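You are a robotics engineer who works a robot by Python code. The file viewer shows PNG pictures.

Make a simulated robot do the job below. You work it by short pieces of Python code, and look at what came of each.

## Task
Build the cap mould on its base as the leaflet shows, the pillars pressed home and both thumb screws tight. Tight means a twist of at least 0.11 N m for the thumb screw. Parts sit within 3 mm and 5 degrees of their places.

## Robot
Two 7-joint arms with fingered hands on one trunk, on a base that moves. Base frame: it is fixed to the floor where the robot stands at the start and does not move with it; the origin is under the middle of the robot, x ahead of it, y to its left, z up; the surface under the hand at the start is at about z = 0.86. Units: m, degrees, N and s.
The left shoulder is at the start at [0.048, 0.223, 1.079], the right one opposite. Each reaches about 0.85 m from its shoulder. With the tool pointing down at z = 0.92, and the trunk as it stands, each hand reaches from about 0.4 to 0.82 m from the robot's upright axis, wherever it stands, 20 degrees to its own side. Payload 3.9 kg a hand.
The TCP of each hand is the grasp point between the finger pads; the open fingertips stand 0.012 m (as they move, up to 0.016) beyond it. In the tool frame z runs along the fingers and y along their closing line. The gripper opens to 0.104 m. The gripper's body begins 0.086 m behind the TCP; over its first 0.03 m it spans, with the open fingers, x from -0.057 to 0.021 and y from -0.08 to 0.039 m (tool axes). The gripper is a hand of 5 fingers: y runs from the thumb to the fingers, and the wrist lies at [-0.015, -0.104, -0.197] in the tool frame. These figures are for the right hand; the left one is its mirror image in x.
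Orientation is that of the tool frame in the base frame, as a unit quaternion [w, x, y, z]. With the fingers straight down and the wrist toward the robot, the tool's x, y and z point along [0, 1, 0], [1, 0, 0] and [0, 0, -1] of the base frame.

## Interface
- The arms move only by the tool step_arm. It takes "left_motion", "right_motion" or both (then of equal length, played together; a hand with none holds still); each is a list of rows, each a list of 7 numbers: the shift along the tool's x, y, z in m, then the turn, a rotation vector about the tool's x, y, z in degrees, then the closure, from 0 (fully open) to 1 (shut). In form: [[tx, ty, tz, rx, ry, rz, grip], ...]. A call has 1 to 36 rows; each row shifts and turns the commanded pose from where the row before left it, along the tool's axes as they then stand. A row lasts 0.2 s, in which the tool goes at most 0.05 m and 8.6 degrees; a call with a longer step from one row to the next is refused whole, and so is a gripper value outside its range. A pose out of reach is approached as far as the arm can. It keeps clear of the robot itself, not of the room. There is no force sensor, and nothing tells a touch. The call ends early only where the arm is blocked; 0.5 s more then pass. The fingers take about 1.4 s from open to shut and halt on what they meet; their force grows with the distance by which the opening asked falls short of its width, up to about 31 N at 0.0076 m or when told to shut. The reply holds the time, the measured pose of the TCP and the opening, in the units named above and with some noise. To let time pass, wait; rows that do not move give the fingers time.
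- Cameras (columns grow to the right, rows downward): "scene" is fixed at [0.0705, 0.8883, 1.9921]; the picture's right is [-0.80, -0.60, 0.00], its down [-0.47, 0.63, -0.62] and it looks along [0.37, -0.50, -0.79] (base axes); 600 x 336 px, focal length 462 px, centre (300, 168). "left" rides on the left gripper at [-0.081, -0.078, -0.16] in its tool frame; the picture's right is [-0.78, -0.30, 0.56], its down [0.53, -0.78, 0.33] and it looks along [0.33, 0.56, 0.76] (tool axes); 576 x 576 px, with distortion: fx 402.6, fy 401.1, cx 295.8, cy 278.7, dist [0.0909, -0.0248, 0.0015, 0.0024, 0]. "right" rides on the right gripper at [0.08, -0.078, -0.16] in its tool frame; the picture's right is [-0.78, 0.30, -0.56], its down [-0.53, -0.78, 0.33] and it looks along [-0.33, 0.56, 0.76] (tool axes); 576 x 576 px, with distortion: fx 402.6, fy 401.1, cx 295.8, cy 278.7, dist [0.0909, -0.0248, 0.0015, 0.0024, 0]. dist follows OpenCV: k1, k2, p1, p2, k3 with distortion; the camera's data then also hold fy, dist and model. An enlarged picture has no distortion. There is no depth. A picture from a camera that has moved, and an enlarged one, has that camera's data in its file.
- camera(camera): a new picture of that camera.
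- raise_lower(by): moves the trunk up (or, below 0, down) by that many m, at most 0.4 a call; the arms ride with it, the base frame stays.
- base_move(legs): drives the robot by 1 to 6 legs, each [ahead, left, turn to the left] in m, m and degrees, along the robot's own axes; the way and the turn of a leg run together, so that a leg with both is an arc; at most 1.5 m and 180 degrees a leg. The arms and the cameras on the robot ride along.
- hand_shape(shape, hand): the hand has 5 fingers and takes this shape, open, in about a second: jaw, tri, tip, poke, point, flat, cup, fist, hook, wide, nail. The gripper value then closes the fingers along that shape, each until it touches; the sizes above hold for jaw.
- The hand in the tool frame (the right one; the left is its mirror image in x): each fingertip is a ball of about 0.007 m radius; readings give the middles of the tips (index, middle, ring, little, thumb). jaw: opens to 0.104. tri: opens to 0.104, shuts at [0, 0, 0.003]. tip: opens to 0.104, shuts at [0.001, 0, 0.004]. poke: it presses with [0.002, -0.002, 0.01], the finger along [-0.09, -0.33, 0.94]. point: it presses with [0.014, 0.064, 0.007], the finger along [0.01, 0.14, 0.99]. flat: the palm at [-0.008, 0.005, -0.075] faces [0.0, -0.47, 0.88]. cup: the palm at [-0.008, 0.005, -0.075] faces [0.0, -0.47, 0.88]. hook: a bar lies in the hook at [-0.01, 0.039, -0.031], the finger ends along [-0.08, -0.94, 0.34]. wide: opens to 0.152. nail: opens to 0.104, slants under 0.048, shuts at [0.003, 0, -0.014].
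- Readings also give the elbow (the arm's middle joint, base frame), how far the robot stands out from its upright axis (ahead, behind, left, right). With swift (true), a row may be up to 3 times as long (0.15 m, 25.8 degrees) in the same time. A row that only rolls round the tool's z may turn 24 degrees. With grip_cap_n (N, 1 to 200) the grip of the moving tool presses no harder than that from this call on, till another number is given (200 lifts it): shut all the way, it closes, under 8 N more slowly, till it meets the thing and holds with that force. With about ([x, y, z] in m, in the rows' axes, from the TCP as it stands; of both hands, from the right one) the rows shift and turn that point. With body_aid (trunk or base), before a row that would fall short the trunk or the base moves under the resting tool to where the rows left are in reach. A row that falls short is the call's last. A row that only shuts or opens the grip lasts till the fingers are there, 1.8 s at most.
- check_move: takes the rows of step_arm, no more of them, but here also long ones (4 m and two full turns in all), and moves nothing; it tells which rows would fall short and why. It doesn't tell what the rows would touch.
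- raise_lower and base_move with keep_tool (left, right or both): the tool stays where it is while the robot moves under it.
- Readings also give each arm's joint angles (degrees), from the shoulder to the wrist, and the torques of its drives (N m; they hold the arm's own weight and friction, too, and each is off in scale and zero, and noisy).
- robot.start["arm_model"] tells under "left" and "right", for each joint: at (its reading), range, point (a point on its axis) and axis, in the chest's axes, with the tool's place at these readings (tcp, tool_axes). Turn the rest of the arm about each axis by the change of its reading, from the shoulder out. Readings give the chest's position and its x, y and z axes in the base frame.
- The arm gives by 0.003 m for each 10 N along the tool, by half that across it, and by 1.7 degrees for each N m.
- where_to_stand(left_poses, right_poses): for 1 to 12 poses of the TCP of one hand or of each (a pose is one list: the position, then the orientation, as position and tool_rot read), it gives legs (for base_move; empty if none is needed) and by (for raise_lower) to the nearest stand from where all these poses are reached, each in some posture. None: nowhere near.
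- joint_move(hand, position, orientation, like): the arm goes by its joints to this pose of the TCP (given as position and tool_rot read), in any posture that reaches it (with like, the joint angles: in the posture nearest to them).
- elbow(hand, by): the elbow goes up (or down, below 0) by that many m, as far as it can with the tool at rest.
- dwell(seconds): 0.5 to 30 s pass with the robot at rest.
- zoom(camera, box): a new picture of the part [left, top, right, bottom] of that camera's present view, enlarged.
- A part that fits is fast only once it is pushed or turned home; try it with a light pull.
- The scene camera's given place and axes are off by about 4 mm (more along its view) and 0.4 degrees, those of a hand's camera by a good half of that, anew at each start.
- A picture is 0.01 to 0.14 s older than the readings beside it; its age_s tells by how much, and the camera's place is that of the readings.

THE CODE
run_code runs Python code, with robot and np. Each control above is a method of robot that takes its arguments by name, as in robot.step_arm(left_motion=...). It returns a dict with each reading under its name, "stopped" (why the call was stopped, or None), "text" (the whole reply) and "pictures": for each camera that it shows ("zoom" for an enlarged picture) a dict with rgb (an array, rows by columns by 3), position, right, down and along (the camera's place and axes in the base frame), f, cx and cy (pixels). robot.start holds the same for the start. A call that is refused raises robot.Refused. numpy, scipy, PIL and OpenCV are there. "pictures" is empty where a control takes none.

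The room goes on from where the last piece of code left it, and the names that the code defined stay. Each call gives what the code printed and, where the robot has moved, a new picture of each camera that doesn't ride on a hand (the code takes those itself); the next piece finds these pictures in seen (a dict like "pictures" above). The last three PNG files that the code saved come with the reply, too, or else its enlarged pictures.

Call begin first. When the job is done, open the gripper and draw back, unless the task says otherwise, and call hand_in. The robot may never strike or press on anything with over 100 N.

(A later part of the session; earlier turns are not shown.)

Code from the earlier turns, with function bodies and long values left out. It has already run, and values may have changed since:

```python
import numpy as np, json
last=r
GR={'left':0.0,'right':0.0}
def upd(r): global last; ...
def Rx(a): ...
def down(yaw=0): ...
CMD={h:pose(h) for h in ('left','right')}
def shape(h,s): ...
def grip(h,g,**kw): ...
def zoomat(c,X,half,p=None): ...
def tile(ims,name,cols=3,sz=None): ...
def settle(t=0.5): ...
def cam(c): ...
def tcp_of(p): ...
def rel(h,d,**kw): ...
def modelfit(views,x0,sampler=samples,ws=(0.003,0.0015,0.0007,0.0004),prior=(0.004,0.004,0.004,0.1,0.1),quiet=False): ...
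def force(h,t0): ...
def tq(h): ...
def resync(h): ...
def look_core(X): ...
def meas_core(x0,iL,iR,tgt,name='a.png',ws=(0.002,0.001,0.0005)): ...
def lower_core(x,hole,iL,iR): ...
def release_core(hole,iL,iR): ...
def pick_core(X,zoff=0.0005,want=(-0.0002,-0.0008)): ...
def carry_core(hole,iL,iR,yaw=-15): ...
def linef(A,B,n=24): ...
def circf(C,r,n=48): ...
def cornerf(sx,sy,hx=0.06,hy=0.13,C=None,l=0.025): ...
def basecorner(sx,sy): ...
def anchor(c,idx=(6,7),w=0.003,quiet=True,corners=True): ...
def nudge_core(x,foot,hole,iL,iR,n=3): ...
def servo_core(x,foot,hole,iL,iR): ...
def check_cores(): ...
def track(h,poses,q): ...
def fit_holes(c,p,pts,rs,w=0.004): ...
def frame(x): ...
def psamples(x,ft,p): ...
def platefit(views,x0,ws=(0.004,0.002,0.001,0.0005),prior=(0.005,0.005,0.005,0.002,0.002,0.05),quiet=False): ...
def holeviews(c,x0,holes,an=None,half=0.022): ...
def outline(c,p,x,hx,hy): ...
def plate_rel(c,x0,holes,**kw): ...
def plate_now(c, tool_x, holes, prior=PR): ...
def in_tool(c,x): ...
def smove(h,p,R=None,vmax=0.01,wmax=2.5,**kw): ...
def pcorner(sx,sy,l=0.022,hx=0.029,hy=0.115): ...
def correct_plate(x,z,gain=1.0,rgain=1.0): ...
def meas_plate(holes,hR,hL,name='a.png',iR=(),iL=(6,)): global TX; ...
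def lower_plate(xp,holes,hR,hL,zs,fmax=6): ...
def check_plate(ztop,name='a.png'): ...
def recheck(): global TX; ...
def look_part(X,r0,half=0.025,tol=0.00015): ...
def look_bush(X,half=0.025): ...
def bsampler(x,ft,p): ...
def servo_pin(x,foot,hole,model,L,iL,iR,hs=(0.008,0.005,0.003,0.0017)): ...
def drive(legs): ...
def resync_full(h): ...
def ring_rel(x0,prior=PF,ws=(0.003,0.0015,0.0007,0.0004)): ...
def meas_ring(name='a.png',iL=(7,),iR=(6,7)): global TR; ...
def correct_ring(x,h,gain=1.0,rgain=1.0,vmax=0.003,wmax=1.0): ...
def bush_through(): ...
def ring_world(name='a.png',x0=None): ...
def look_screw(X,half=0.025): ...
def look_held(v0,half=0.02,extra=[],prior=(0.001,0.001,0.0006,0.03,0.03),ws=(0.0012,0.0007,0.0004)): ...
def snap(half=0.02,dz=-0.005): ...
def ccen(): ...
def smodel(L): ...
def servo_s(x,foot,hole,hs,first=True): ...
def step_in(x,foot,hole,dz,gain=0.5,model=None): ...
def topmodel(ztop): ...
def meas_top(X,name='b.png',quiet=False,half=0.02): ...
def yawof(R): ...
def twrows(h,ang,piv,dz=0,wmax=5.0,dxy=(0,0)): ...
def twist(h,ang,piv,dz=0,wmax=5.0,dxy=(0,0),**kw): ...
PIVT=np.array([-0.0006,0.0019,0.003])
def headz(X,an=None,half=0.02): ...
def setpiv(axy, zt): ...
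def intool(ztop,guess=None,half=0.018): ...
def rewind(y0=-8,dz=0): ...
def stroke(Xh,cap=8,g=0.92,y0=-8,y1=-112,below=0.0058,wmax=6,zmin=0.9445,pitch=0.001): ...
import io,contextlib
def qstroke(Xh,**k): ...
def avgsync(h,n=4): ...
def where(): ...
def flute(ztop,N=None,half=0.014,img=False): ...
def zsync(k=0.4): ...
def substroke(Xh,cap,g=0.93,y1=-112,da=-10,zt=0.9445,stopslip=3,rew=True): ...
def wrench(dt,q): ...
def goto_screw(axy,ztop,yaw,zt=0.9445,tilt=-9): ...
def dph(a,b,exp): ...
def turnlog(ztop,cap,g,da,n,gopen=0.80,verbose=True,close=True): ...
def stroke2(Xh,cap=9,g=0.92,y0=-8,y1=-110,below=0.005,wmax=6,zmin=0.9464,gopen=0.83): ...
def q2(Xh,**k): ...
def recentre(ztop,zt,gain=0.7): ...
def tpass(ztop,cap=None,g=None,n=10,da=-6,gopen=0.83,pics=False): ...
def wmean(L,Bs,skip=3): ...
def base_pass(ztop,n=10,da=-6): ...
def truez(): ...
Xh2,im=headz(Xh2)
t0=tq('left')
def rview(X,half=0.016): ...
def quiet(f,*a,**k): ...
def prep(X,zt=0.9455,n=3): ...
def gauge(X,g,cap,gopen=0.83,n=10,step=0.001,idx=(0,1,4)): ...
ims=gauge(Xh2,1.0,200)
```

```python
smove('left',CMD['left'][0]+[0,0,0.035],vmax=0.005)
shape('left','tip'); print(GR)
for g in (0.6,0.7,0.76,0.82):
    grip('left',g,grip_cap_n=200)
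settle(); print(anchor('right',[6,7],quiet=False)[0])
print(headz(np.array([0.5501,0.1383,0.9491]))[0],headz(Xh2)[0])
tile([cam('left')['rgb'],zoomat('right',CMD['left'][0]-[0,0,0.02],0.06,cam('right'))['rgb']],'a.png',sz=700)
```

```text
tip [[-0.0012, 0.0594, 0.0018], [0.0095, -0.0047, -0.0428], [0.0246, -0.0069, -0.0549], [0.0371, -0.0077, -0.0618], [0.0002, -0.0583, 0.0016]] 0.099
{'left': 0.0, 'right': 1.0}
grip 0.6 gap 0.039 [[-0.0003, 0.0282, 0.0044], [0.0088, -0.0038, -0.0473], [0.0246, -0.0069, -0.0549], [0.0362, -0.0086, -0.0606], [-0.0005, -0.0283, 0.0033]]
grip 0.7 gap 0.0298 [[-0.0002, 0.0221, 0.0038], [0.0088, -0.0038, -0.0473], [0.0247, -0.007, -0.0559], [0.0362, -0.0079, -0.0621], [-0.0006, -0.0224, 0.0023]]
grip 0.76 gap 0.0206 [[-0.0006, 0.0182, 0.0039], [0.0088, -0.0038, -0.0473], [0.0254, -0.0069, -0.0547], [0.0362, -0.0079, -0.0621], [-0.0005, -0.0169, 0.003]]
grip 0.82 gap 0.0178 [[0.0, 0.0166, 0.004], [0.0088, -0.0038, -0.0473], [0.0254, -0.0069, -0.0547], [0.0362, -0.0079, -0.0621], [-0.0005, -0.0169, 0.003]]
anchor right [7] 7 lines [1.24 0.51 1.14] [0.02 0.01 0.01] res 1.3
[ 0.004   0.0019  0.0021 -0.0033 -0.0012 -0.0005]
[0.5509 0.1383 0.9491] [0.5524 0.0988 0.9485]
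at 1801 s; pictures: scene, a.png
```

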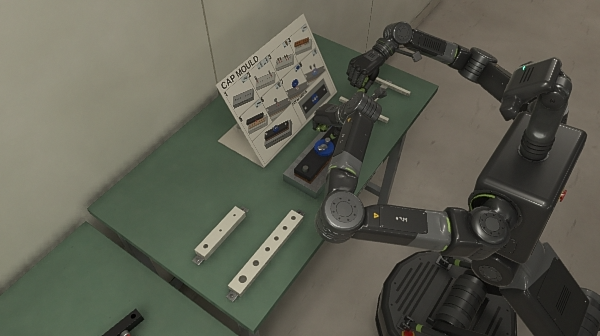

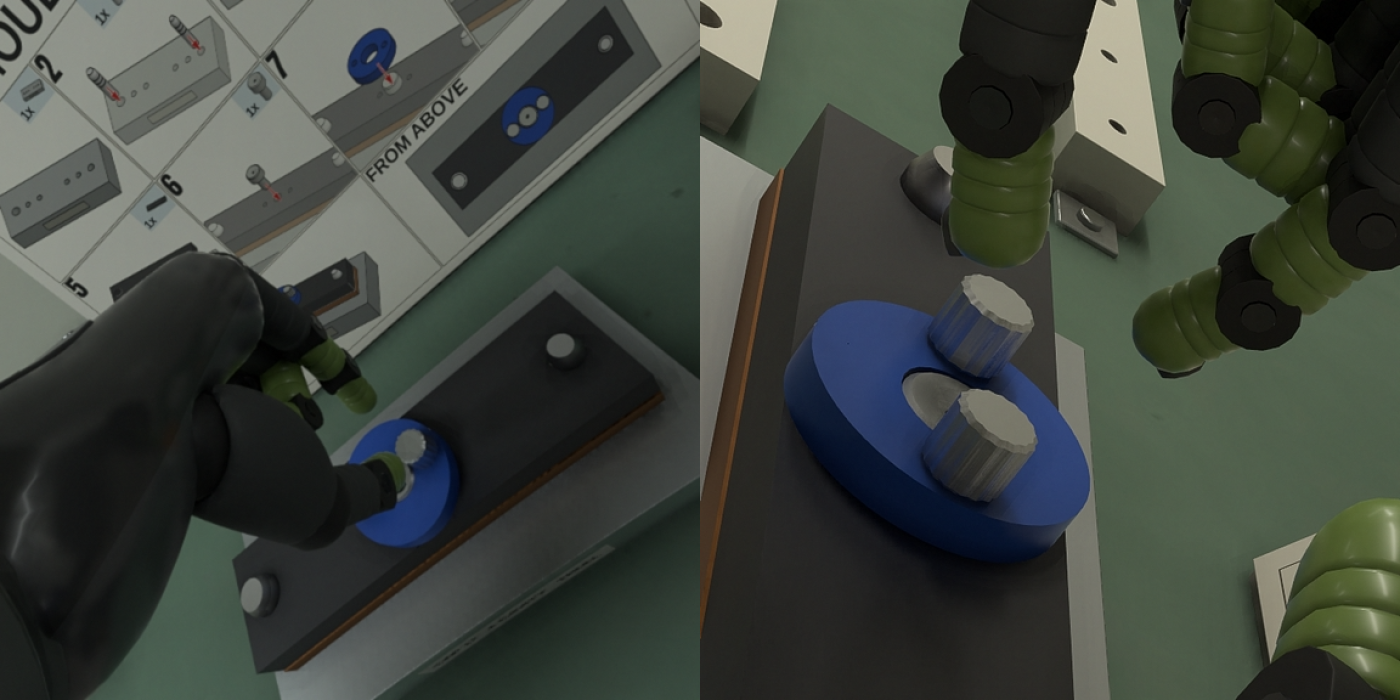

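```python
PIVT=np.array([-0.0004,0.0,0.0033]); GO=0.76
grip('left',GO)
Xh2=headz(Xh2)[0]; Xh1=headz(np.array([0.5509,0.1383,0.9491]))[0]
def gauge(X,g,cap,gopen=0.76,n=10,step=0.001,idx=(0,4),fmax=11):
    t0=tq('left'); quiet(grip,'left',g,grip_cap_n=cap); settle(); ims=[rview(X)]; up=0; z0=headz(Xh1)[0][2]
    for i in range(n+1):
        if i: rel('left',[0,0,step],step=0.001,quiet=True); up+=step; ims.append(rview(X))
        F=force('left',t0); t,R=where(); T=np.array(last['left_fingertips'])[list(idx)]; hz=headz(Xh1)[0][2]
        print(i,'F',F.round(1),'piv z',(t+R@PIVT)[2].round(4),'tips z',((t+T@R.T)[:,2]).round(4),'other head',hz.round(4),(T*1000).round(1).tolist())
        if F[2]<-fmax or hz>z0+0.0003 or ((t+T@R.T)[:,2]).mean()>0.9478: break
    if F[2]<-5: rel('left',[0,0,-up],step=0.001,quiet=True); up=0
    quiet(grip,'left',gopen); settle()
    if up: rel('left',[0,0,-up],step=0.001,quiet=True); settle()
    return ims
R=down(-12)@Rx(-2)
smove('left',np.array([0.5522,0.0984,0.962])-R@PIVT,R,vmax=0.005); settle(); print(truez()); off,_=intool(Xh2[2])
rel('left',np.r_[off*0.7,0.9485-(CMD['left'][0]+R@PIVT)[2]],step=0.002,quiet=True); settle()
prep(Xh2,0.9458); print(flute(Xh2[2],16)); a=snap(0.018,-0.003)
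ims=gauge(Xh2,1.0,200); print(flute(Xh2[2],16))
tile([a]+[np.array(i)[140:440,120:500] for i in ims],'a.png',cols=4,sz=450)
```

```text
grip 0.76 gap 0.0219 [[-0.0006, 0.0189, 0.0042], [0.0088, -0.0038, -0.0473], [0.0254, -0.0069, -0.0547], [0.0362, -0.0079, -0.0621], [0.0004, -0.0195, 0.0031]]
[0.5524 0.0983 0.9621]
axis - grip centre, world mm [0.3  0.24]
prep [0.5531 0.098  0.9462] [-0.4  0.5]
[(0.4, 0.14), (0.8, 0.16)]
0 F [-1.8  1.8 -1.9] piv z 0.9459 tips z [0.946  0.9455] other head 0.9491 [[-1.2, 9.5, 3.6], [0.6, -12.6, 3.0]]
1 F [ 1.4 -0.3 -5.2] piv z 0.9459 tips z [0.946  0.9456] other head 0.9491 [[-1.2, 9.5, 3.6], [0.6, -12.6, 3.0]]
2 F [-1.4  1.3 -6.1] piv z 0.946 tips z [0.9462 0.9457] other head 0.9491 [[-1.2, 9.5, 3.6], [0.6, -12.6, 3.0]]
3 F [  2.6  -1.7 -11. ] piv z 0.9462 tips z [0.9464 0.9459] other head 0.9491 [[-1.2, 9.5, 3.6], [0.6, -12.6, 3.0]]
4 F [  1.2  -1.3 -10.8] piv z 0.9464 tips z [0.9465 0.9461] other head 0.9492 [[-1.2, 9.5, 3.6], [0.6, -12.6, 3.0]]
5 F [  0.8  -1.7 -13. ] piv z 0.9465 tips z [0.9466 0.9462] other head 0.9492 [[-1.2, 9.5, 3.6], [0.6, -12.6, 3.0]]
[(0.9, 0.14), (1.0, 0.15)]
at 1817 s; pictures: scene, a.png
```

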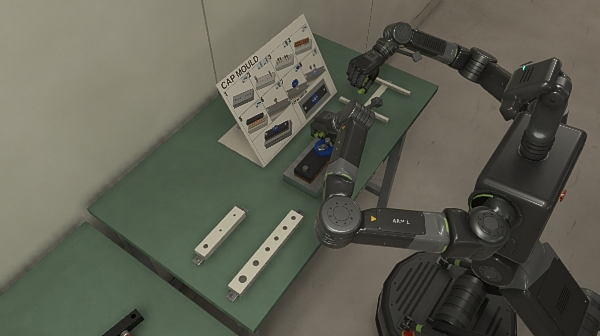

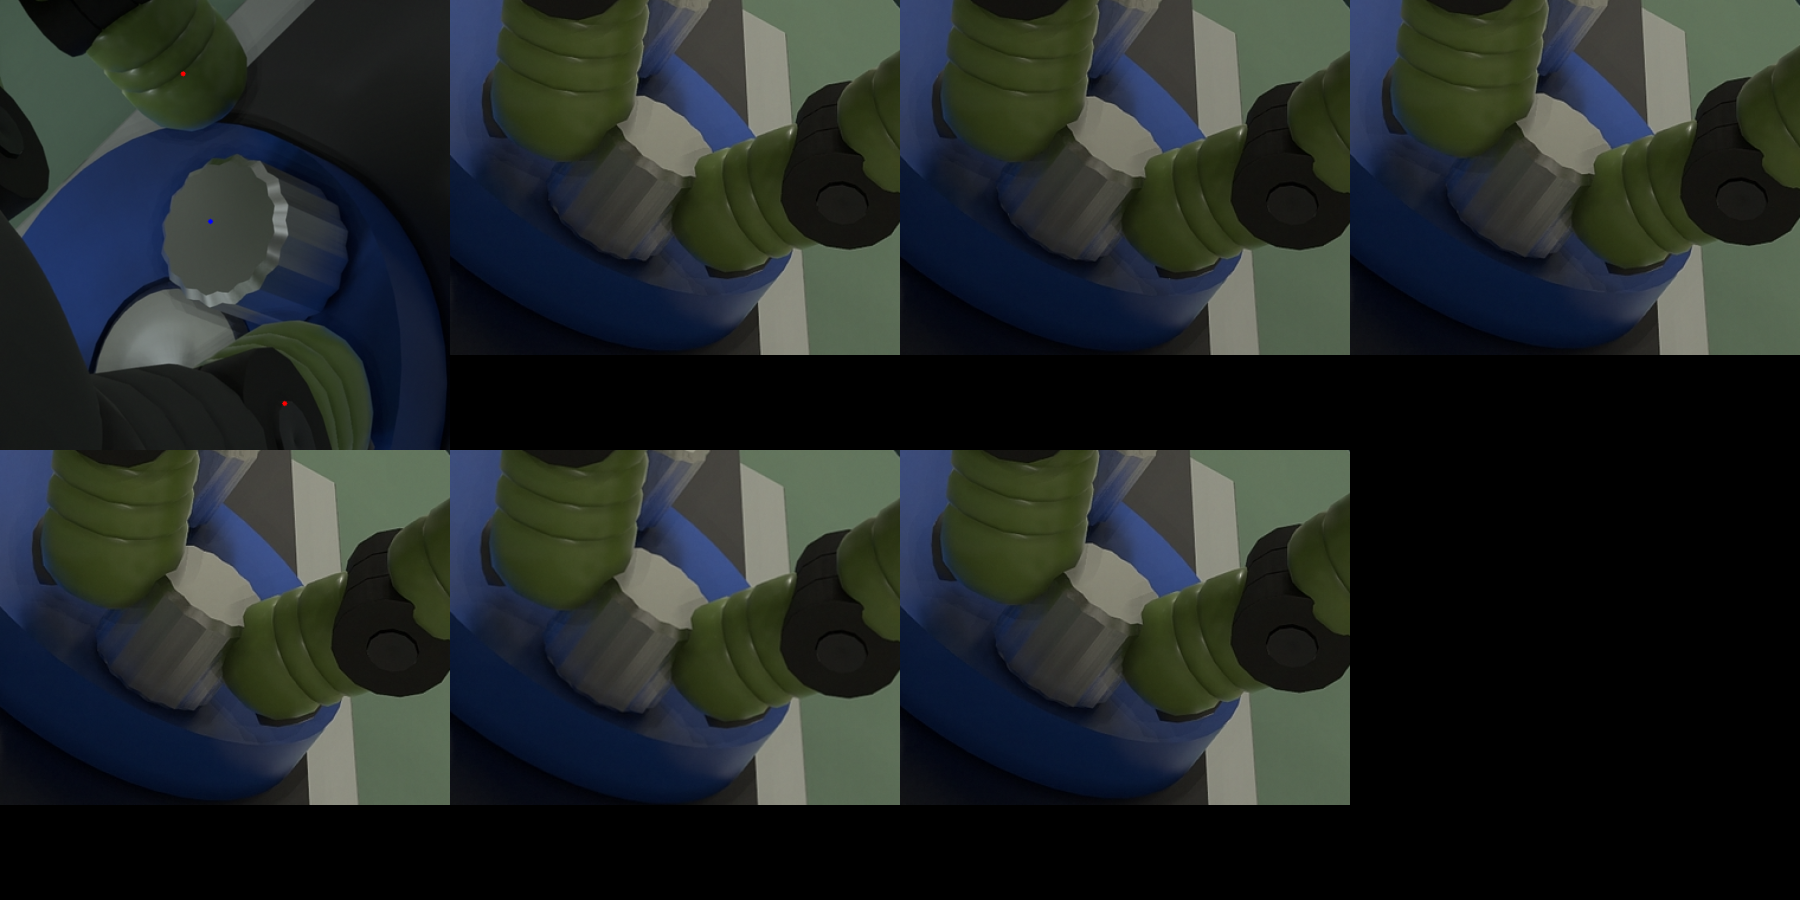

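```python
PIVT=np.array([-0.0004,-0.001,0.0033]); DXY=(-0.0008,-0.0003)
def tpass(ztop,cap=None,g=None,n=10,da=-6,gopen=0.76,pics=False,idx=(0,4)):
    L=[]; ims=[]; y0=yawof(CMD['left'][1]); T=[]
    if cap: 
        quiet(grip,'left',g,grip_cap_n=cap); settle(1.0)
        if pics: ims.append(snap(0.016,-0.003))
    for i in range(n):
        piv=CMD['left'][0]+CMD['left'][1]@PIVT
        twist('left',da,piv,wmax=3,dxy=-np.array(DXY)*da/104)
        L.append((np.array(last['left_joint angles']),tq('left'))); T.append(np.array(last['left_fingertips'])[list(idx)]*1000)
        if cap and pics: ims.append(snap(0.016,-0.003))
        if cap:
            print('  ',i,T[-1].round(1).tolist())
            if T[-1][0,1]-T[-1][1,1]<14: print('slipping off'); break
    if cap: quiet(grip,'left',gopen); settle()
    piv=CMD['left'][0]+CMD['left'][1]@PIVT; a=y0-yawof(CMD['left'][1])
    twist('left',a,piv,wmax=6,dxy=-np.array(DXY)*a/104); settle()
    return L,ims
prep(Xh2,0.9455); f0=flute(Xh2[2],16)
A3,ims=tpass(Xh2[2],200,1.0,n=8,pics=True); f1=flute(Xh2[2],16)
B4=base_pass(Xh2[2],n=8)
Xh2,im=headz(Xh2); print(f0,f1,Xh2); W=wmean(A3,[B4],skip=2); print(W.round(2))
tile([np.array(i)[100:430,110:510] for i in ims]+[im],'a.png',cols=5,sz=380)
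```

```text
prep [0.5524 0.0984 0.9455] [0.4 0.1]
   0 [[-0.7, 11.1, 3.6], [-1.2, -11.9, 2.8]]
   1 [[-0.7, 11.1, 3.6], [-1.2, -11.9, 2.8]]
   2 [[-0.7, 11.1, 3.6], [-2.2, -12.1, 3.2]]
   3 [[-0.7, 11.1, 3.6], [-2.2, -12.1, 3.2]]
   4 [[-0.7, 11.1, 3.6], [-0.8, -12.3, 2.1]]
   5 [[-0.7, 11.1, 3.6], [0.1, -12.0, 2.8]]
   6 [[-0.7, 11.1, 3.6], [-1.0, -12.1, 2.7]]
   7 [[-0.7, 11.1, 3.6], [-1.0, -12.1, 2.7]]
[(0.4, 0.14), (0.8, 0.16)] [(16.8, 0.14), (17.3, 0.15)] [0.5524 0.0988 0.9485]
  Mz [0.04, 0.07, 0.25, 0.21, 0.11, 0.08, 0.17, 0.03] mean 0.139 +- 0.034 F [-4.1  1.2  0.2]
[[-2.09  1.83 -0.1  -0.01  0.01  0.04]
 [-2.29  2.81 -0.13  0.    0.    0.07]
 [-2.6   2.23 -0.45  0.02 -0.01  0.25]
 [-3.4   2.2   0.99  0.01 -0.01  0.21]
 [-1.43  1.99  0.21 -0.01  0.01  0.11]
 [-6.21  0.59  0.37 -0.   -0.    0.08]
 [-5.21  0.41  0.07 -0.   -0.01  0.17]
 [-5.96  0.06 -0.11 -0.01  0.01  0.03]]
at 1847 s; pictures: scene, a.png
```

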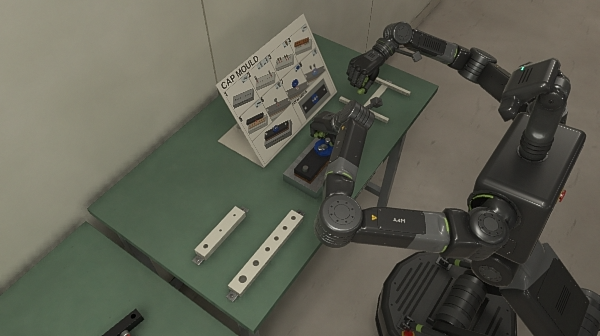

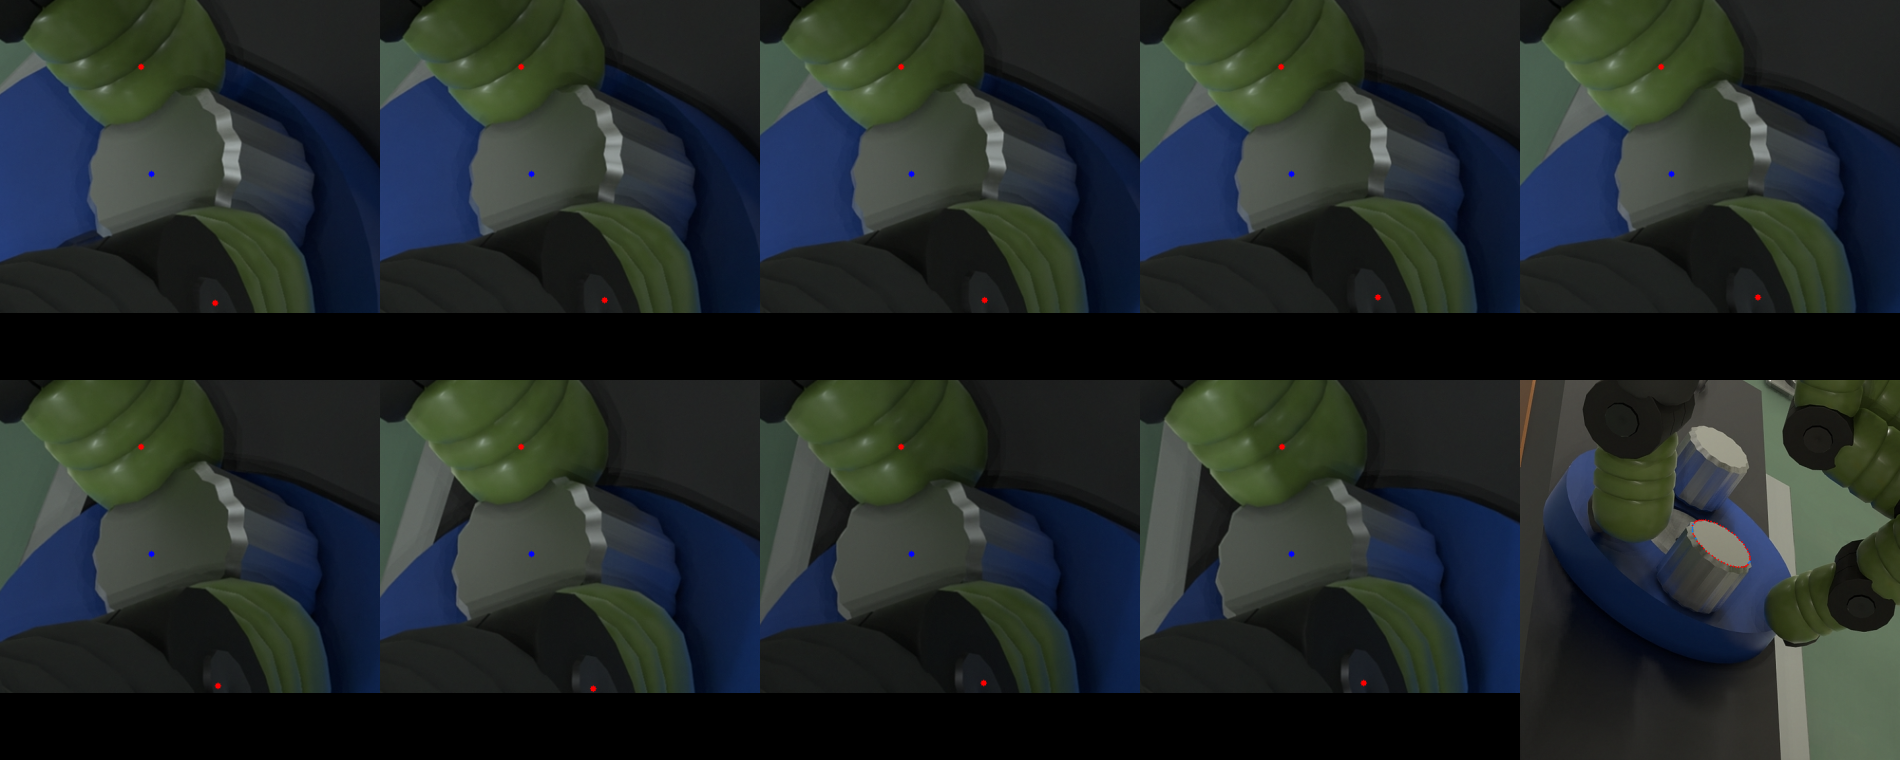

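```python
prep(Xh2,0.9452); f0=flute(Xh2[2],16)
A4,ims=tpass(Xh2[2],200,1.0,n=8,da=-4.5,pics=True); f1=flute(Xh2[2],16)
B5=base_pass(Xh2[2],n=8,da=-4.5); B6=base_pass(Xh2[2],n=8,da=-4.5)
Xh2,im=headz(Xh2); print(f0,f1,Xh2); W=wmean(A4,[B5,B6],skip=3); print(W.round(2))
tile([np.array(i)[100:430,110:510] for i in ims]+[im],'a.png',cols=5,sz=380)
```

```text
prep [0.5528 0.0984 0.9448] [-0.   0.1]
   0 [[-1.4, 9.4, 2.5], [-1.0, -13.2, 2.1]]
   1 [[-1.4, 9.4, 2.5], [-2.4, -14.4, 1.9]]
   2 [[-1.4, 9.4, 2.5], [-2.6, -13.9, 1.8]]
   3 [[-1.4, 9.4, 2.5], [-1.9, -12.1, 2.9]]
   4 [[-1.4, 9.4, 2.5], [-1.9, -12.1, 2.9]]
   5 [[-1.4, 9.4, 2.5], [-1.9, -12.1, 2.9]]
   6 [[-1.4, 9.4, 2.5], [-1.9, -12.1, 2.9]]
   7 [[-1.4, 9.4, 2.5], [0.1, -13.2, 2.0]]
[(16.6, 0.14), (17.2, 0.15)] [(8.4, 0.13), (8.9, 0.15)] [0.5524 0.0988 0.9484]
  Mz [0.01, 0.09, -0.01, 0.11, 0.16, 0.08, 0.14, 0.07] mean 0.111 +- 0.018 F [-2.2 -1.7 -2.3]
[[ 0.47 -0.4  -1.86 -0.    0.01  0.01]
 [-0.48  1.79 -2.11  0.   -0.    0.09]
 [-0.11  0.57 -3.5  -0.01  0.01 -0.01]
 [-2.28 -1.82 -2.57 -0.   -0.    0.11]
 [-3.73 -1.79 -1.95  0.    0.    0.16]
 [-2.17 -1.52 -2.41  0.    0.    0.08]
 [-0.59 -0.91 -1.37 -0.    0.01  0.14]
 [-2.18 -2.68 -3.23 -0.01  0.01  0.07]]
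at 1887 s; pictures: scene, a.png
```

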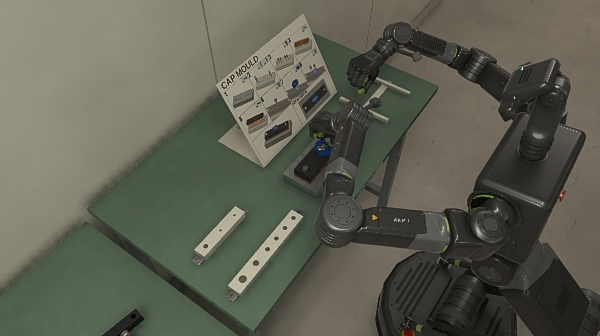

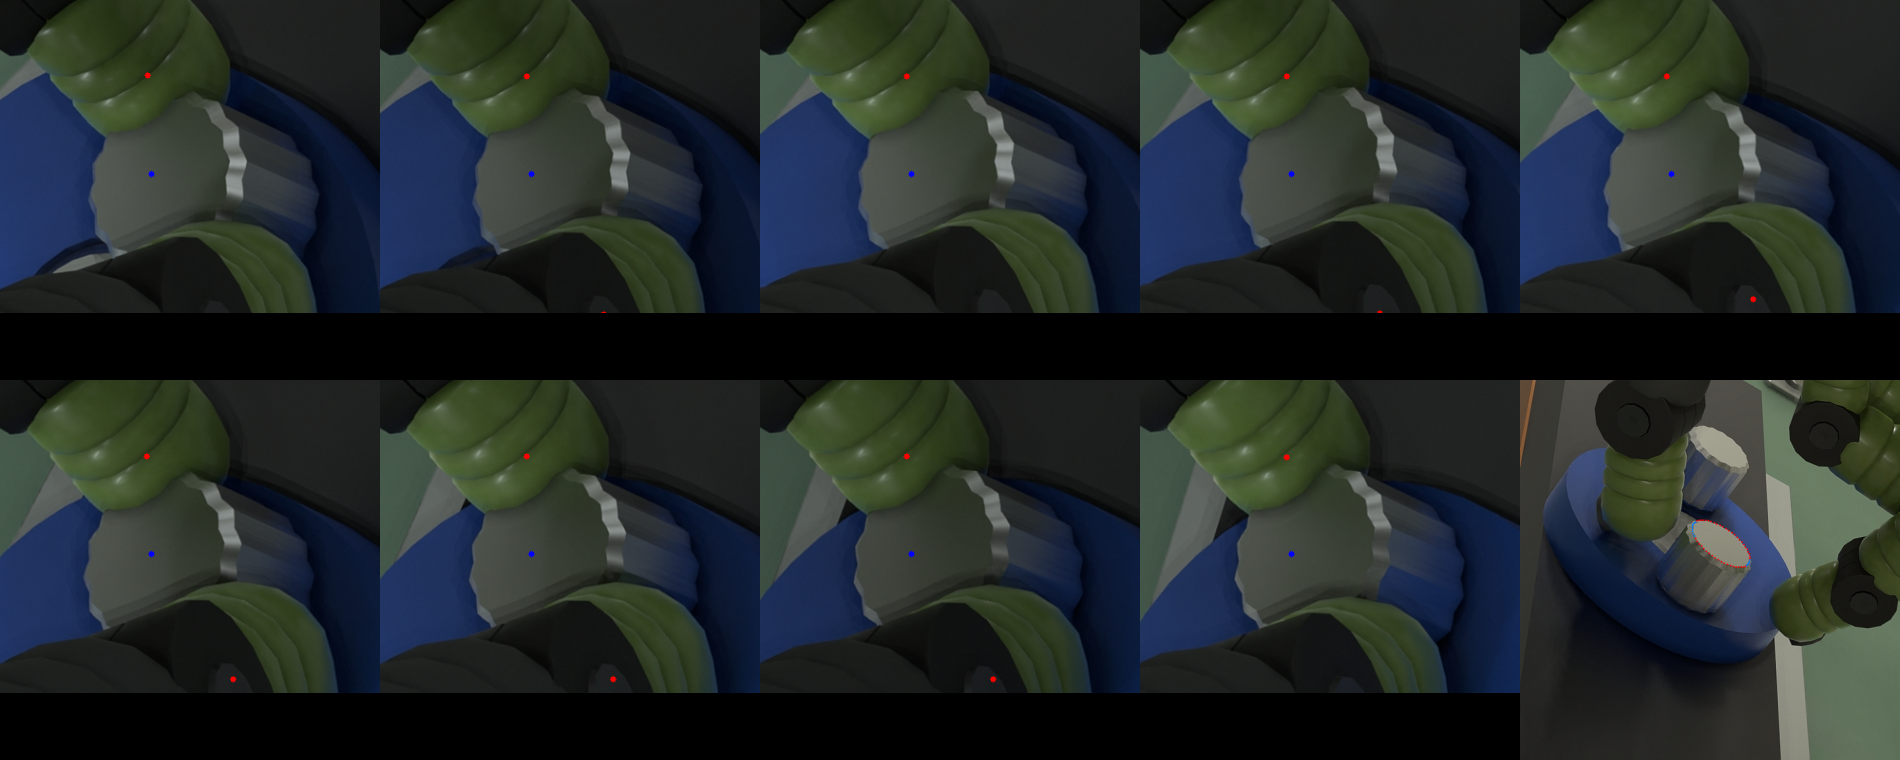

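```python
def pinch_stroke(X,ang=-40,zt=0.9452,wmax=4,cap=200,g=1.0):
    quiet(prep,X,zt); f0=flute(X[2],16); y0=yawof(CMD['left'][1])
    quiet(grip,'left',g,grip_cap_n=cap); settle(1.0); T0=np.array(last['left_fingertips'])[[0,4]]*1000
    piv=CMD['left'][0]+CMD['left'][1]@PIVT
    twist('left',ang,piv,wmax=wmax,dxy=-np.array(DXY)*ang/104); tg=tq('left'); q=np.array(last['left_joint angles']); im=snap(0.016,-0.003); T1=np.array(last['left_fingertips'])[[0,4]]*1000
    quiet(grip,'left',GO); settle(); W=wrench(tg-tq('left'),q)[0]
    piv=CMD['left'][0]+CMD['left'][1]@PIVT
    twist('left',-ang,piv,wmax=6,dxy=np.array(DXY)*ang/104); settle()
    if last['left_joint angles'][2]<-98: upd(robot.elbow(hand='left',by=-0.05)); settle()
    f1=flute(X[2],16); d,dd=dph(f0,f1,-8)
    print('advance %.1f'%d,np.round(dd,1),'phase',f1[0][0],'Mz %.2f'%W[5],'F',W[:3].round(1),'tips',T0.round(1).tolist(),T1.round(1).tolist())
    return d,im
ims=[]; ns=0
for i in range(6):
    d,im=pinch_stroke(Xh2); ims.append(im)
    ns=ns+1 if abs(d)<1.3 else 0
    if ns>=2: break
Xh2,im=headz(Xh2); print(Xh2)
tile([np.array(i)[100:430,110:510] for i in ims]+[im],'a.png',cols=4,sz=420)
```

```text
advance -0.5 [-0.6 -0.4] phase 7.8 Mz 0.14 F [-2.4 -1.5 -2.2] tips [[-1.3, 9.6, 4.4], [-0.2, -13.0, 1.8]] [[-1.3, 9.6, 4.4], [-5.6, -11.9, 1.9]]
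advance -0.6 [-0.5 -0.7] phase 7.1 Mz 0.18 F [-1.1  1.  -1.3] tips [[-0.5, 9.4, 3.2], [-0.3, -13.4, 3.2]] [[-0.5, 9.4, 3.2], [-6.4, -12.7, 2.0]]
[0.5525 0.0988 0.9484]
at 1909 s; pictures: scene, a.png
```

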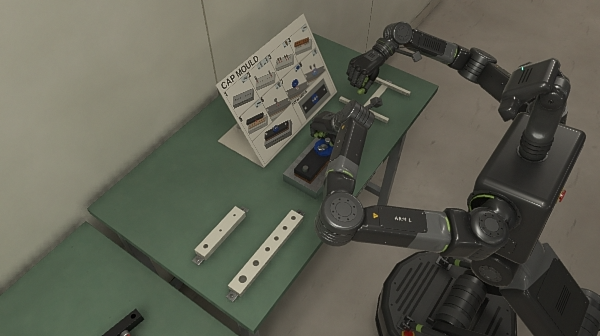

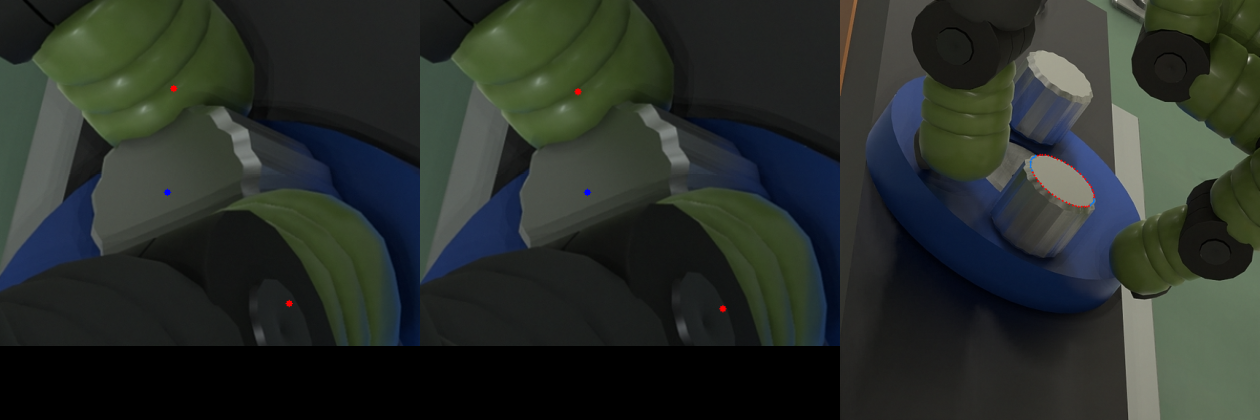

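```python
def tpass2(X,load,pre=-14,n=6,da=-3.5,zt=0.9452,dx=0.0):
    if load:
        quiet(prep,X,zt)
        if dx: rel('left',CMD['left'][1]@np.array([dx,0,0]),step=0.001,quiet=True); settle()
        f0=flute(X[2],16); quiet(grip,'left',1.0,grip_cap_n=200); settle(1.0)
    else: rel('left',[0,0,0.002],step=0.001,quiet=True)
    y0=yawof(CMD['left'][1]); L=[]; T=[]
    for a in [pre]+[da]*(n-1):
        piv=CMD['left'][0]+CMD['left'][1]@PIVT; twist('left',a,piv,wmax=3,dxy=-np.array(DXY)*a/104)
        L.append((np.array(last['left_joint angles']),tq('left'))); T.append(np.array(last['left_fingertips'])[[0,4]]*1000)
        if load and T[-1][0,1]-T[-1][1,1]<14: print('slipping off'); break
    if load: quiet(grip,'left',GO); settle()
    piv=CMD['left'][0]+CMD['left'][1]@PIVT; a=y0-yawof(CMD['left'][1]); twist('left',a,piv,wmax=6,dxy=-np.array(DXY)*a/104); settle()
    if load:
        f1=flute(X[2],16); d,dd=dph(f0,f1,-8); T=np.array(T); print('advance %.1f'%d,'phase',f1[0][0],'thumb x',T[:,1,0].round(1),'index x',T[:,0,0].round(1),'width',(T[:,0,1]-T[:,1,1]).round(1))
    else: rel('left',[0,0,-0.002],step=0.001,quiet=True); settle()
    return L
def series(X,dxs=(0,0),**k):
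    Bs=[tpass2(X,False)]; As=[]
    for dx in dxs: As.append(tpass2(X,True,dx=dx,**k))
    Bs.append(tpass2(X,False))
    M=[wmean(A,Bs,skip=0)[:,5] for A in As]; M=np.concatenate(M); print('ALL mean %.3f +- %.3f'%(M.mean(),M.std()/np.sqrt(len(M)-1))); return As,Bs
print(last['left_joint angles'])
S1=series(Xh2,(0,0.001,-0.001)); print(last['left_joint angles'])
```

```text
[109.7, 38.7, -92.9, 107.3, 66.3, -70.1, 62.3]
slipping off
advance -0.0 phase 7.7 thumb x [-2.8 -2.8 -2.8 -0.6  4. ] index x [-1.4 -1.4 -1.4 -1.4 -3.2] width [23.4 23.4 23.4 22.2  3.4]
advance -15.4 phase 15.3 thumb x [-2.2 -2.9 -2.9 -2.9 -2.  -2. ] index x [-0.7 -0.7 -0.7 -0.7 -0.7 -0.7] width [22.3 22.8 22.8 22.8 22.5 22.5]
slipping off
advance 0.7 phase 15.7 thumb x [0.9] index x [-3.1] width [6.2]
  Mz [0.1, 0.1, 0.1, 0.09, 0.04] mean 0.086 +- 0.012 F [-3.3  0.3 -1.4]
  Mz [-0.07, 0.03, 0.19, 0.11, 0.2, 0.14] mean 0.101 +- 0.043 F [ 0.3  2.3 -2.7]
code199:25: RuntimeWarning: invalid value encountered in scalar divide
  print('  Mz',W[:,5].round(2).tolist(),'mean %.3f +- %.3f'%(W[skip:,5].mean(),W[skip:,5].std()/np.sqrt(len(W)-skip-1)),'F',W[skip:,:3].mean(0).round(1)); return W
  Mz [0.06] mean 0.062 +- nan F [-13.9 -10.1   0.7]
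ALL mean 0.091 +- 0.021
[111.2, 38.7, -95.0, 107.3, 67.1, -68.5, 62.7]
at 1967 s; pictures: scene, 7295_zoom.png, 7299_zoom.png, 7308_zoom.png
```

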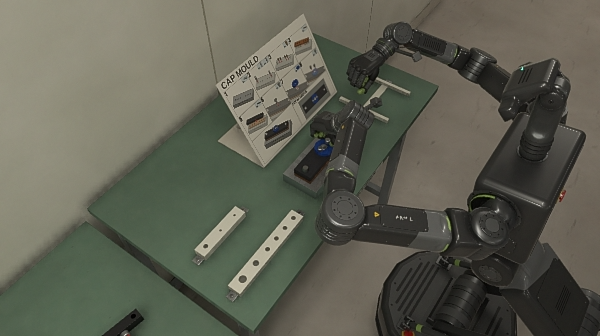

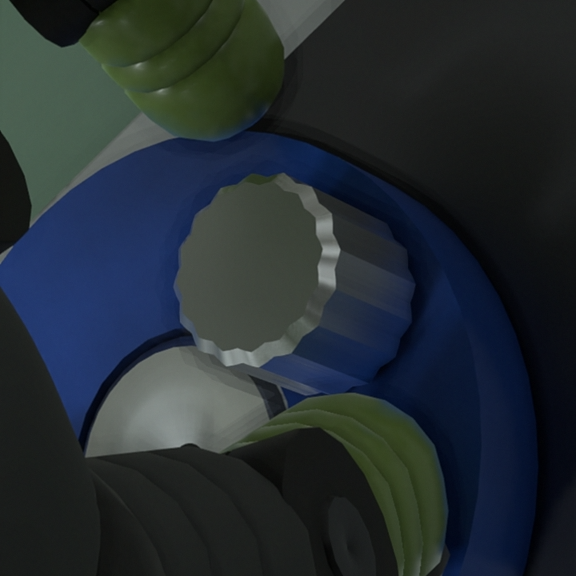

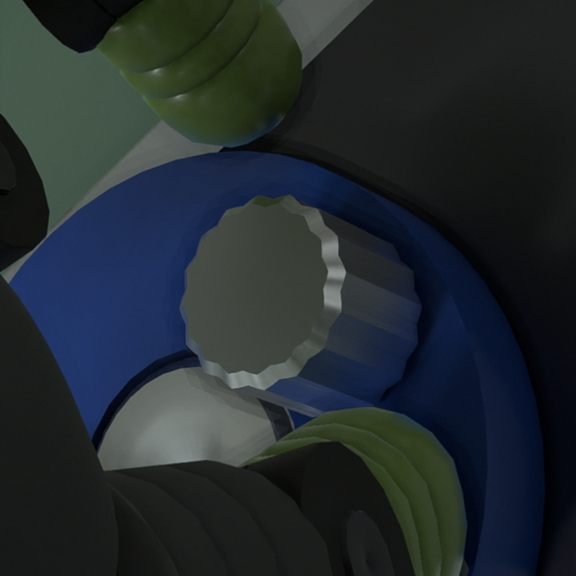

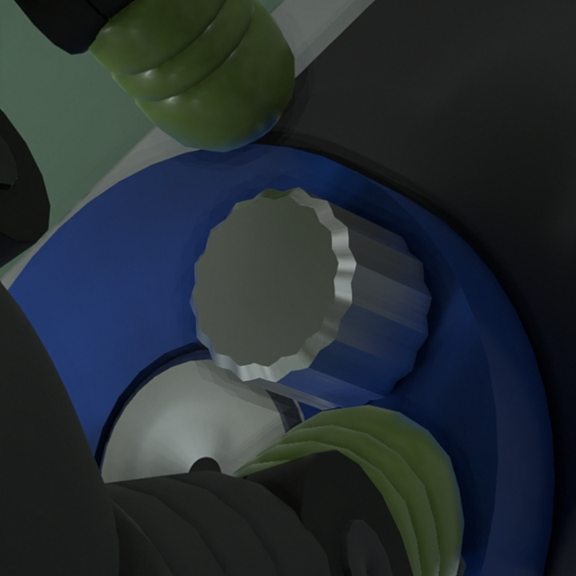

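```python
aR=anchor('right',[6,7],quiet=False); print(headz(Xh1)[0],headz(Xh2)[0])
Xh1=headz(Xh1)[0]; Xh2=headz(Xh2)[0]
upd(robot.elbow(hand='left',by=-0.05)); settle()
PIVT=np.array([-0.0015,-0.001,0.0033])
quiet(prep,Xh2,0.9455)
S2=series(Xh2,(0,0.0004)); print(last['left_joint angles'])
Xh2,im=headz(Xh2); print(Xh2); tile([im,snap(0.018,-0.003)],'a.png',sz=500)
```

```text
anchor right [7] 7 lines [1.23 0.57 1.06] [0.02 0.01 0.01] res 1.2
[0.5509 0.1383 0.9493] [0.5523 0.0988 0.9486]
advance -2.3 phase 13.7 thumb x [-2.9 -2.9 -4.4 -3.1 -1.9 -1.9] index x [-0.8 -0.8 -0.8 -1.  -1.  -1. ] width [21.8 21.8 22.2 23.6 22.7 22.7]
advance 0.0 phase 14.0 thumb x [-1.8 -1.8 -4.3 -5.  -2.6 -3.1] index x [-1.1 -3.6 -0.7 -0.7 -1.1 -2.4] width [22.8 23.5 22.2 22.8 19.3 18.9]
  Mz [0.02, 0.1, 0.22, 0.09, 0.12, 0.27] mean 0.138 +- 0.037 F [ 0.6  3.4 -1. ]
  Mz [0.01, -0.06, 0.03, -0.05, 0.05, 0.13] mean 0.017 +- 0.029 F [-1.8 -4.5 -1.2]
ALL mean 0.077 +- 0.029
[102.4, 39.1, -82.6, 107.5, 63.7, -76.2, 58.9]
[0.5522 0.0988 0.9486]
at 2024 s; pictures: scene, a.png
```

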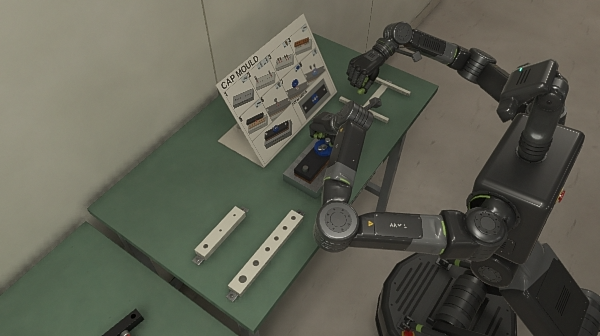

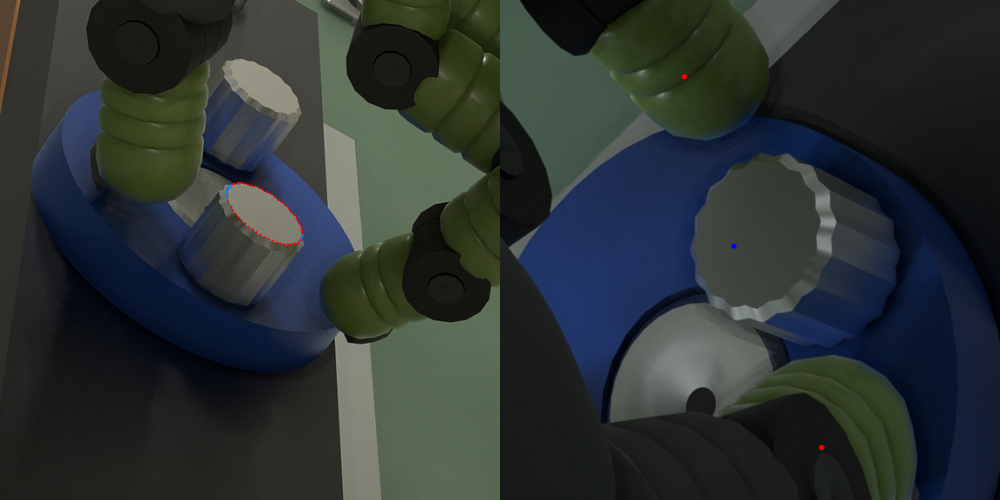

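```python
def headtool(ztop,img=False):
    p=cam('left'); t,R=tcp_of(p); dz=ztop-CMD['left'][0][2]; g=R@PIVT; X0=t+np.r_[g[:2],dz]
    z=zoomat('left',X0-[0,0,0.004],0.016,p); t,R=tcp_of(z); X0=t+np.r_[g[:2],dz]
    x,ims=modelfit([(z,[('circ',0,0.007,0,80),('circ',0,0.007,190,260),('circ',-0.0138,0.0078,15,70),('circ',-0.001,0.0078,0,80)])],np.r_[X0,0,0],ws=(0.002,0.0012,0.0006,0.0004),prior=(0.002,0.002,0.00003,0.002,0.002),quiet=True)
    P=x[:3].copy(); P[2]=(t+g)[2]; return R.T@(P-t),ims[0]
def cpass(X,B=None,xt=-0.0022,pre=-10,n=8,da=-4,zt=0.9452,gain=0.6):
    quiet(prep,X,zt); f0=flute(X[2],16); v,_=headtool(X[2]); print('open',(v*1000).round(1))
    quiet(grip,'left',1.0,grip_cap_n=200); settle(1.0); y0=yawof(CMD['left'][1]); L=[]; ims=[]
    v,im=headtool(X[2]); ims.append(im); print('shut',(v*1000).round(1))
    for i,a in enumerate([pre]+[da]*(n-1)):
        R=CMD['left'][1]; c=np.clip((v[0]-xt)*gain,-0.0007,0.0007)*R[:2,0]
        piv=CMD['left'][0]+R@PIVT; twist('left',a,piv,wmax=3,dxy=c)
        L.append((np.array(last['left_joint angles']),tq('left'))); T=np.array(last['left_fingertips'])[[0,4]]*1000
        v,im=headtool(X[2]); ims.append(im); s=''
        if B: W=wrench(L[-1][1]-np.mean([b[i][1] for b in B],0),L[-1][0])[0]; s='Mz %.2f Ftool %s'%(W[5],(CMD['left'][1].T@W[:3]).round(1))
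        print('  ',i,'head',(v[:2]*1000).round(1),T.round(1).tolist(),s)
        if T[0,1]-T[1,1]<19 or abs(v[0]-xt)>0.0025: print('slipping off'); break
    quiet(grip,'left',GO); settle()
    piv=CMD['left'][0]+CMD['left'][1]@PIVT; a=y0-yawof(CMD['left'][1]); twist('left',a,piv,wmax=6); settle()
    f1=flute(X[2],16); d,dd=dph(f0,f1,-8); print('advance %.1f'%d,'phase',f1[0][0])
    return L,ims,d
def bpass(X,pre=-10,n=8,da=-4):
    quiet(prep,X,0.9475); y0=yawof(CMD['left'][1]); L=[]
    for a in [pre]+[da]*(n-1):
        piv=CMD['left'][0]+CMD['left'][1]@PIVT; twist('left',a,piv,wmax=3); L.append((np.array(last['left_joint angles']),tq('left')))
    piv=CMD['left'][0]+CMD['left'][1]@PIVT; twist('left',y0-yawof(CMD['left'][1]),piv,wmax=6); settle(); return L
BB=[bpass(Xh2),bpass(Xh2)]
A5,ims,d=cpass(Xh2,BB)
tile([np.array(i)[100:430,110:510] for i in ims],'a.png',cols=5,sz=380)
```

```text
open [-1.4 -1.   3.3]
shut [-1.7 -0.6  3.3]
   0 head [-3.1 -0.6] [[-1.2, 9.6, 4.0], [-2.4, -13.0, 2.1]] Mz 0.05 Ftool [ 2.3 -1.2  3.2]
   1 head [-3.5 -0.5] [[-1.2, 9.6, 4.0], [-2.7, -12.8, 1.2]] Mz 0.04 Ftool [ 3.6 -1.6  1.9]
   2 head [-3.6 -0.7] [[-1.2, 9.6, 4.0], [-2.7, -12.8, 1.2]] Mz 0.15 Ftool [ 4.4 -1.2  2.9]
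   3 head [-2.  -0.6] [[-1.2, 9.6, 4.0], [-1.9, -13.5, 2.0]] Mz 0.10 Ftool [ 3.1 -0.8  0.3]
   4 head [-1.8 -0.6] [[-1.2, 9.6, 4.0], [-1.9, -13.5, 2.0]] Mz 0.09 Ftool [ 2.6 -1.7  2.5]
   5 head [-1.5 -0.6] [[-1.2, 9.6, 4.0], [-1.9, -13.5, 2.0]] Mz 0.09 Ftool [ 1.8 -1.4  0.8]
   6 head [-1.6 -0.7] [[-1.2, 9.6, 4.0], [-3.1, -12.7, 2.0]] Mz 0.32 Ftool [ 2.  -1.4  1.4]
   7 head [-1.7 -0.7] [[-1.2, 9.6, 4.0], [-3.1, -12.7, 2.0]] Mz 0.24 Ftool [ 0.5 -2.9 -0.8]
advance -2.6 phase 11.2
at 2068 s; pictures: scene, a.png
```

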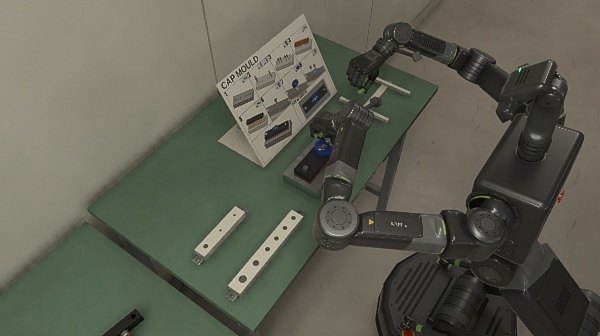

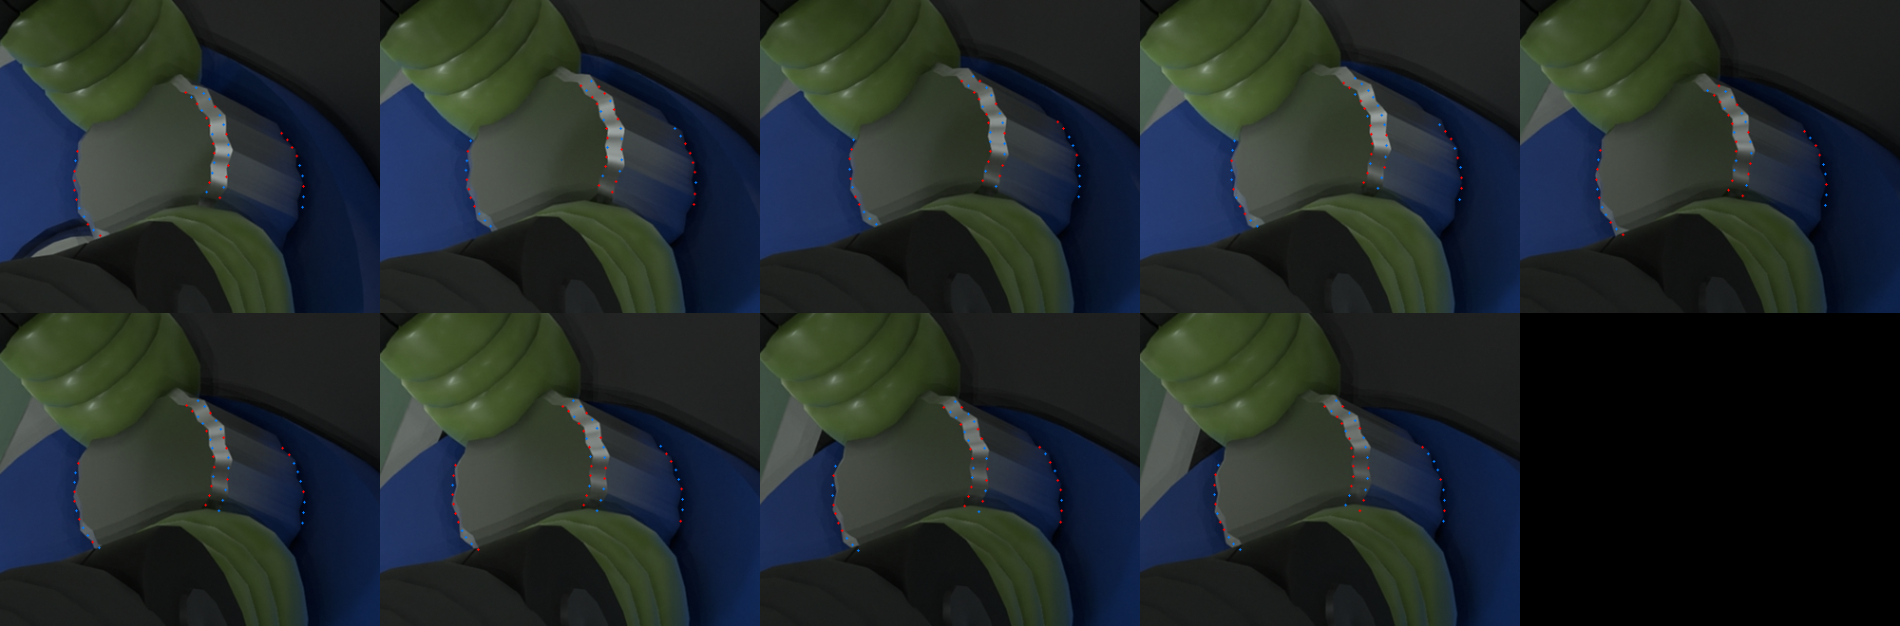

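```python
A6,ims,d=cpass(Xh2,BB,zt=0.9450,xt=-0.002)
tile([np.array(i)[100:430,110:510] for i in ims],'a.png',cols=5,sz=380)
```

```text
open [-1.9 -1.5  3.3]
shut [-1.8 -1.5  3.3]
   0 head [-3.3 -1.1] [[-1.2, 8.9, 4.3], [-1.1, -14.4, 2.8]] Mz 0.08 Ftool [ 3.3 -0.9  1.6]
   1 head [-3.7 -0.7] [[-1.0, 9.2, 3.8], [-1.7, -13.2, 2.7]] Mz 0.01 Ftool [ 3.1 -3.3  0.8]
   2 head [-3.9 -0.6] [[-1.0, 9.2, 3.8], [-3.2, -13.0, 3.2]] Mz 0.07 Ftool [ 4.5 -1.4  2.7]
   3 head [-3.  -2.6] [[-1.0, 9.2, 3.8], [-3.2, -13.0, 3.2]] Mz 0.15 Ftool [ 4.9 -0.9  2.8]
   4 head [-4.4 -0.4] [[-1.0, 9.2, 3.8], [-3.2, -13.0, 3.2]] Mz 0.19 Ftool [ 6.5 -1.1  2.1]
   5 head [-2.4 -0.5] [[-1.0, 9.2, 3.8], [-1.1, -13.1, 2.6]] Mz 0.09 Ftool [ 2.8 -2.5  1.3]
   6 head [-2.1 -0.6] [[-1.0, 9.2, 3.8], [-1.1, -13.1, 2.6]] Mz 0.26 Ftool [ 3.1 -3.1  2. ]
   7 head [-1.9 -0.6] [[-1.0, 9.2, 3.8], [-1.1, -13.1, 2.6]] Mz 0.19 Ftool [ 3.  -4.2  1.1]
advance -0.8 phase 9.9
at 2087 s; pictures: scene, a.png
```

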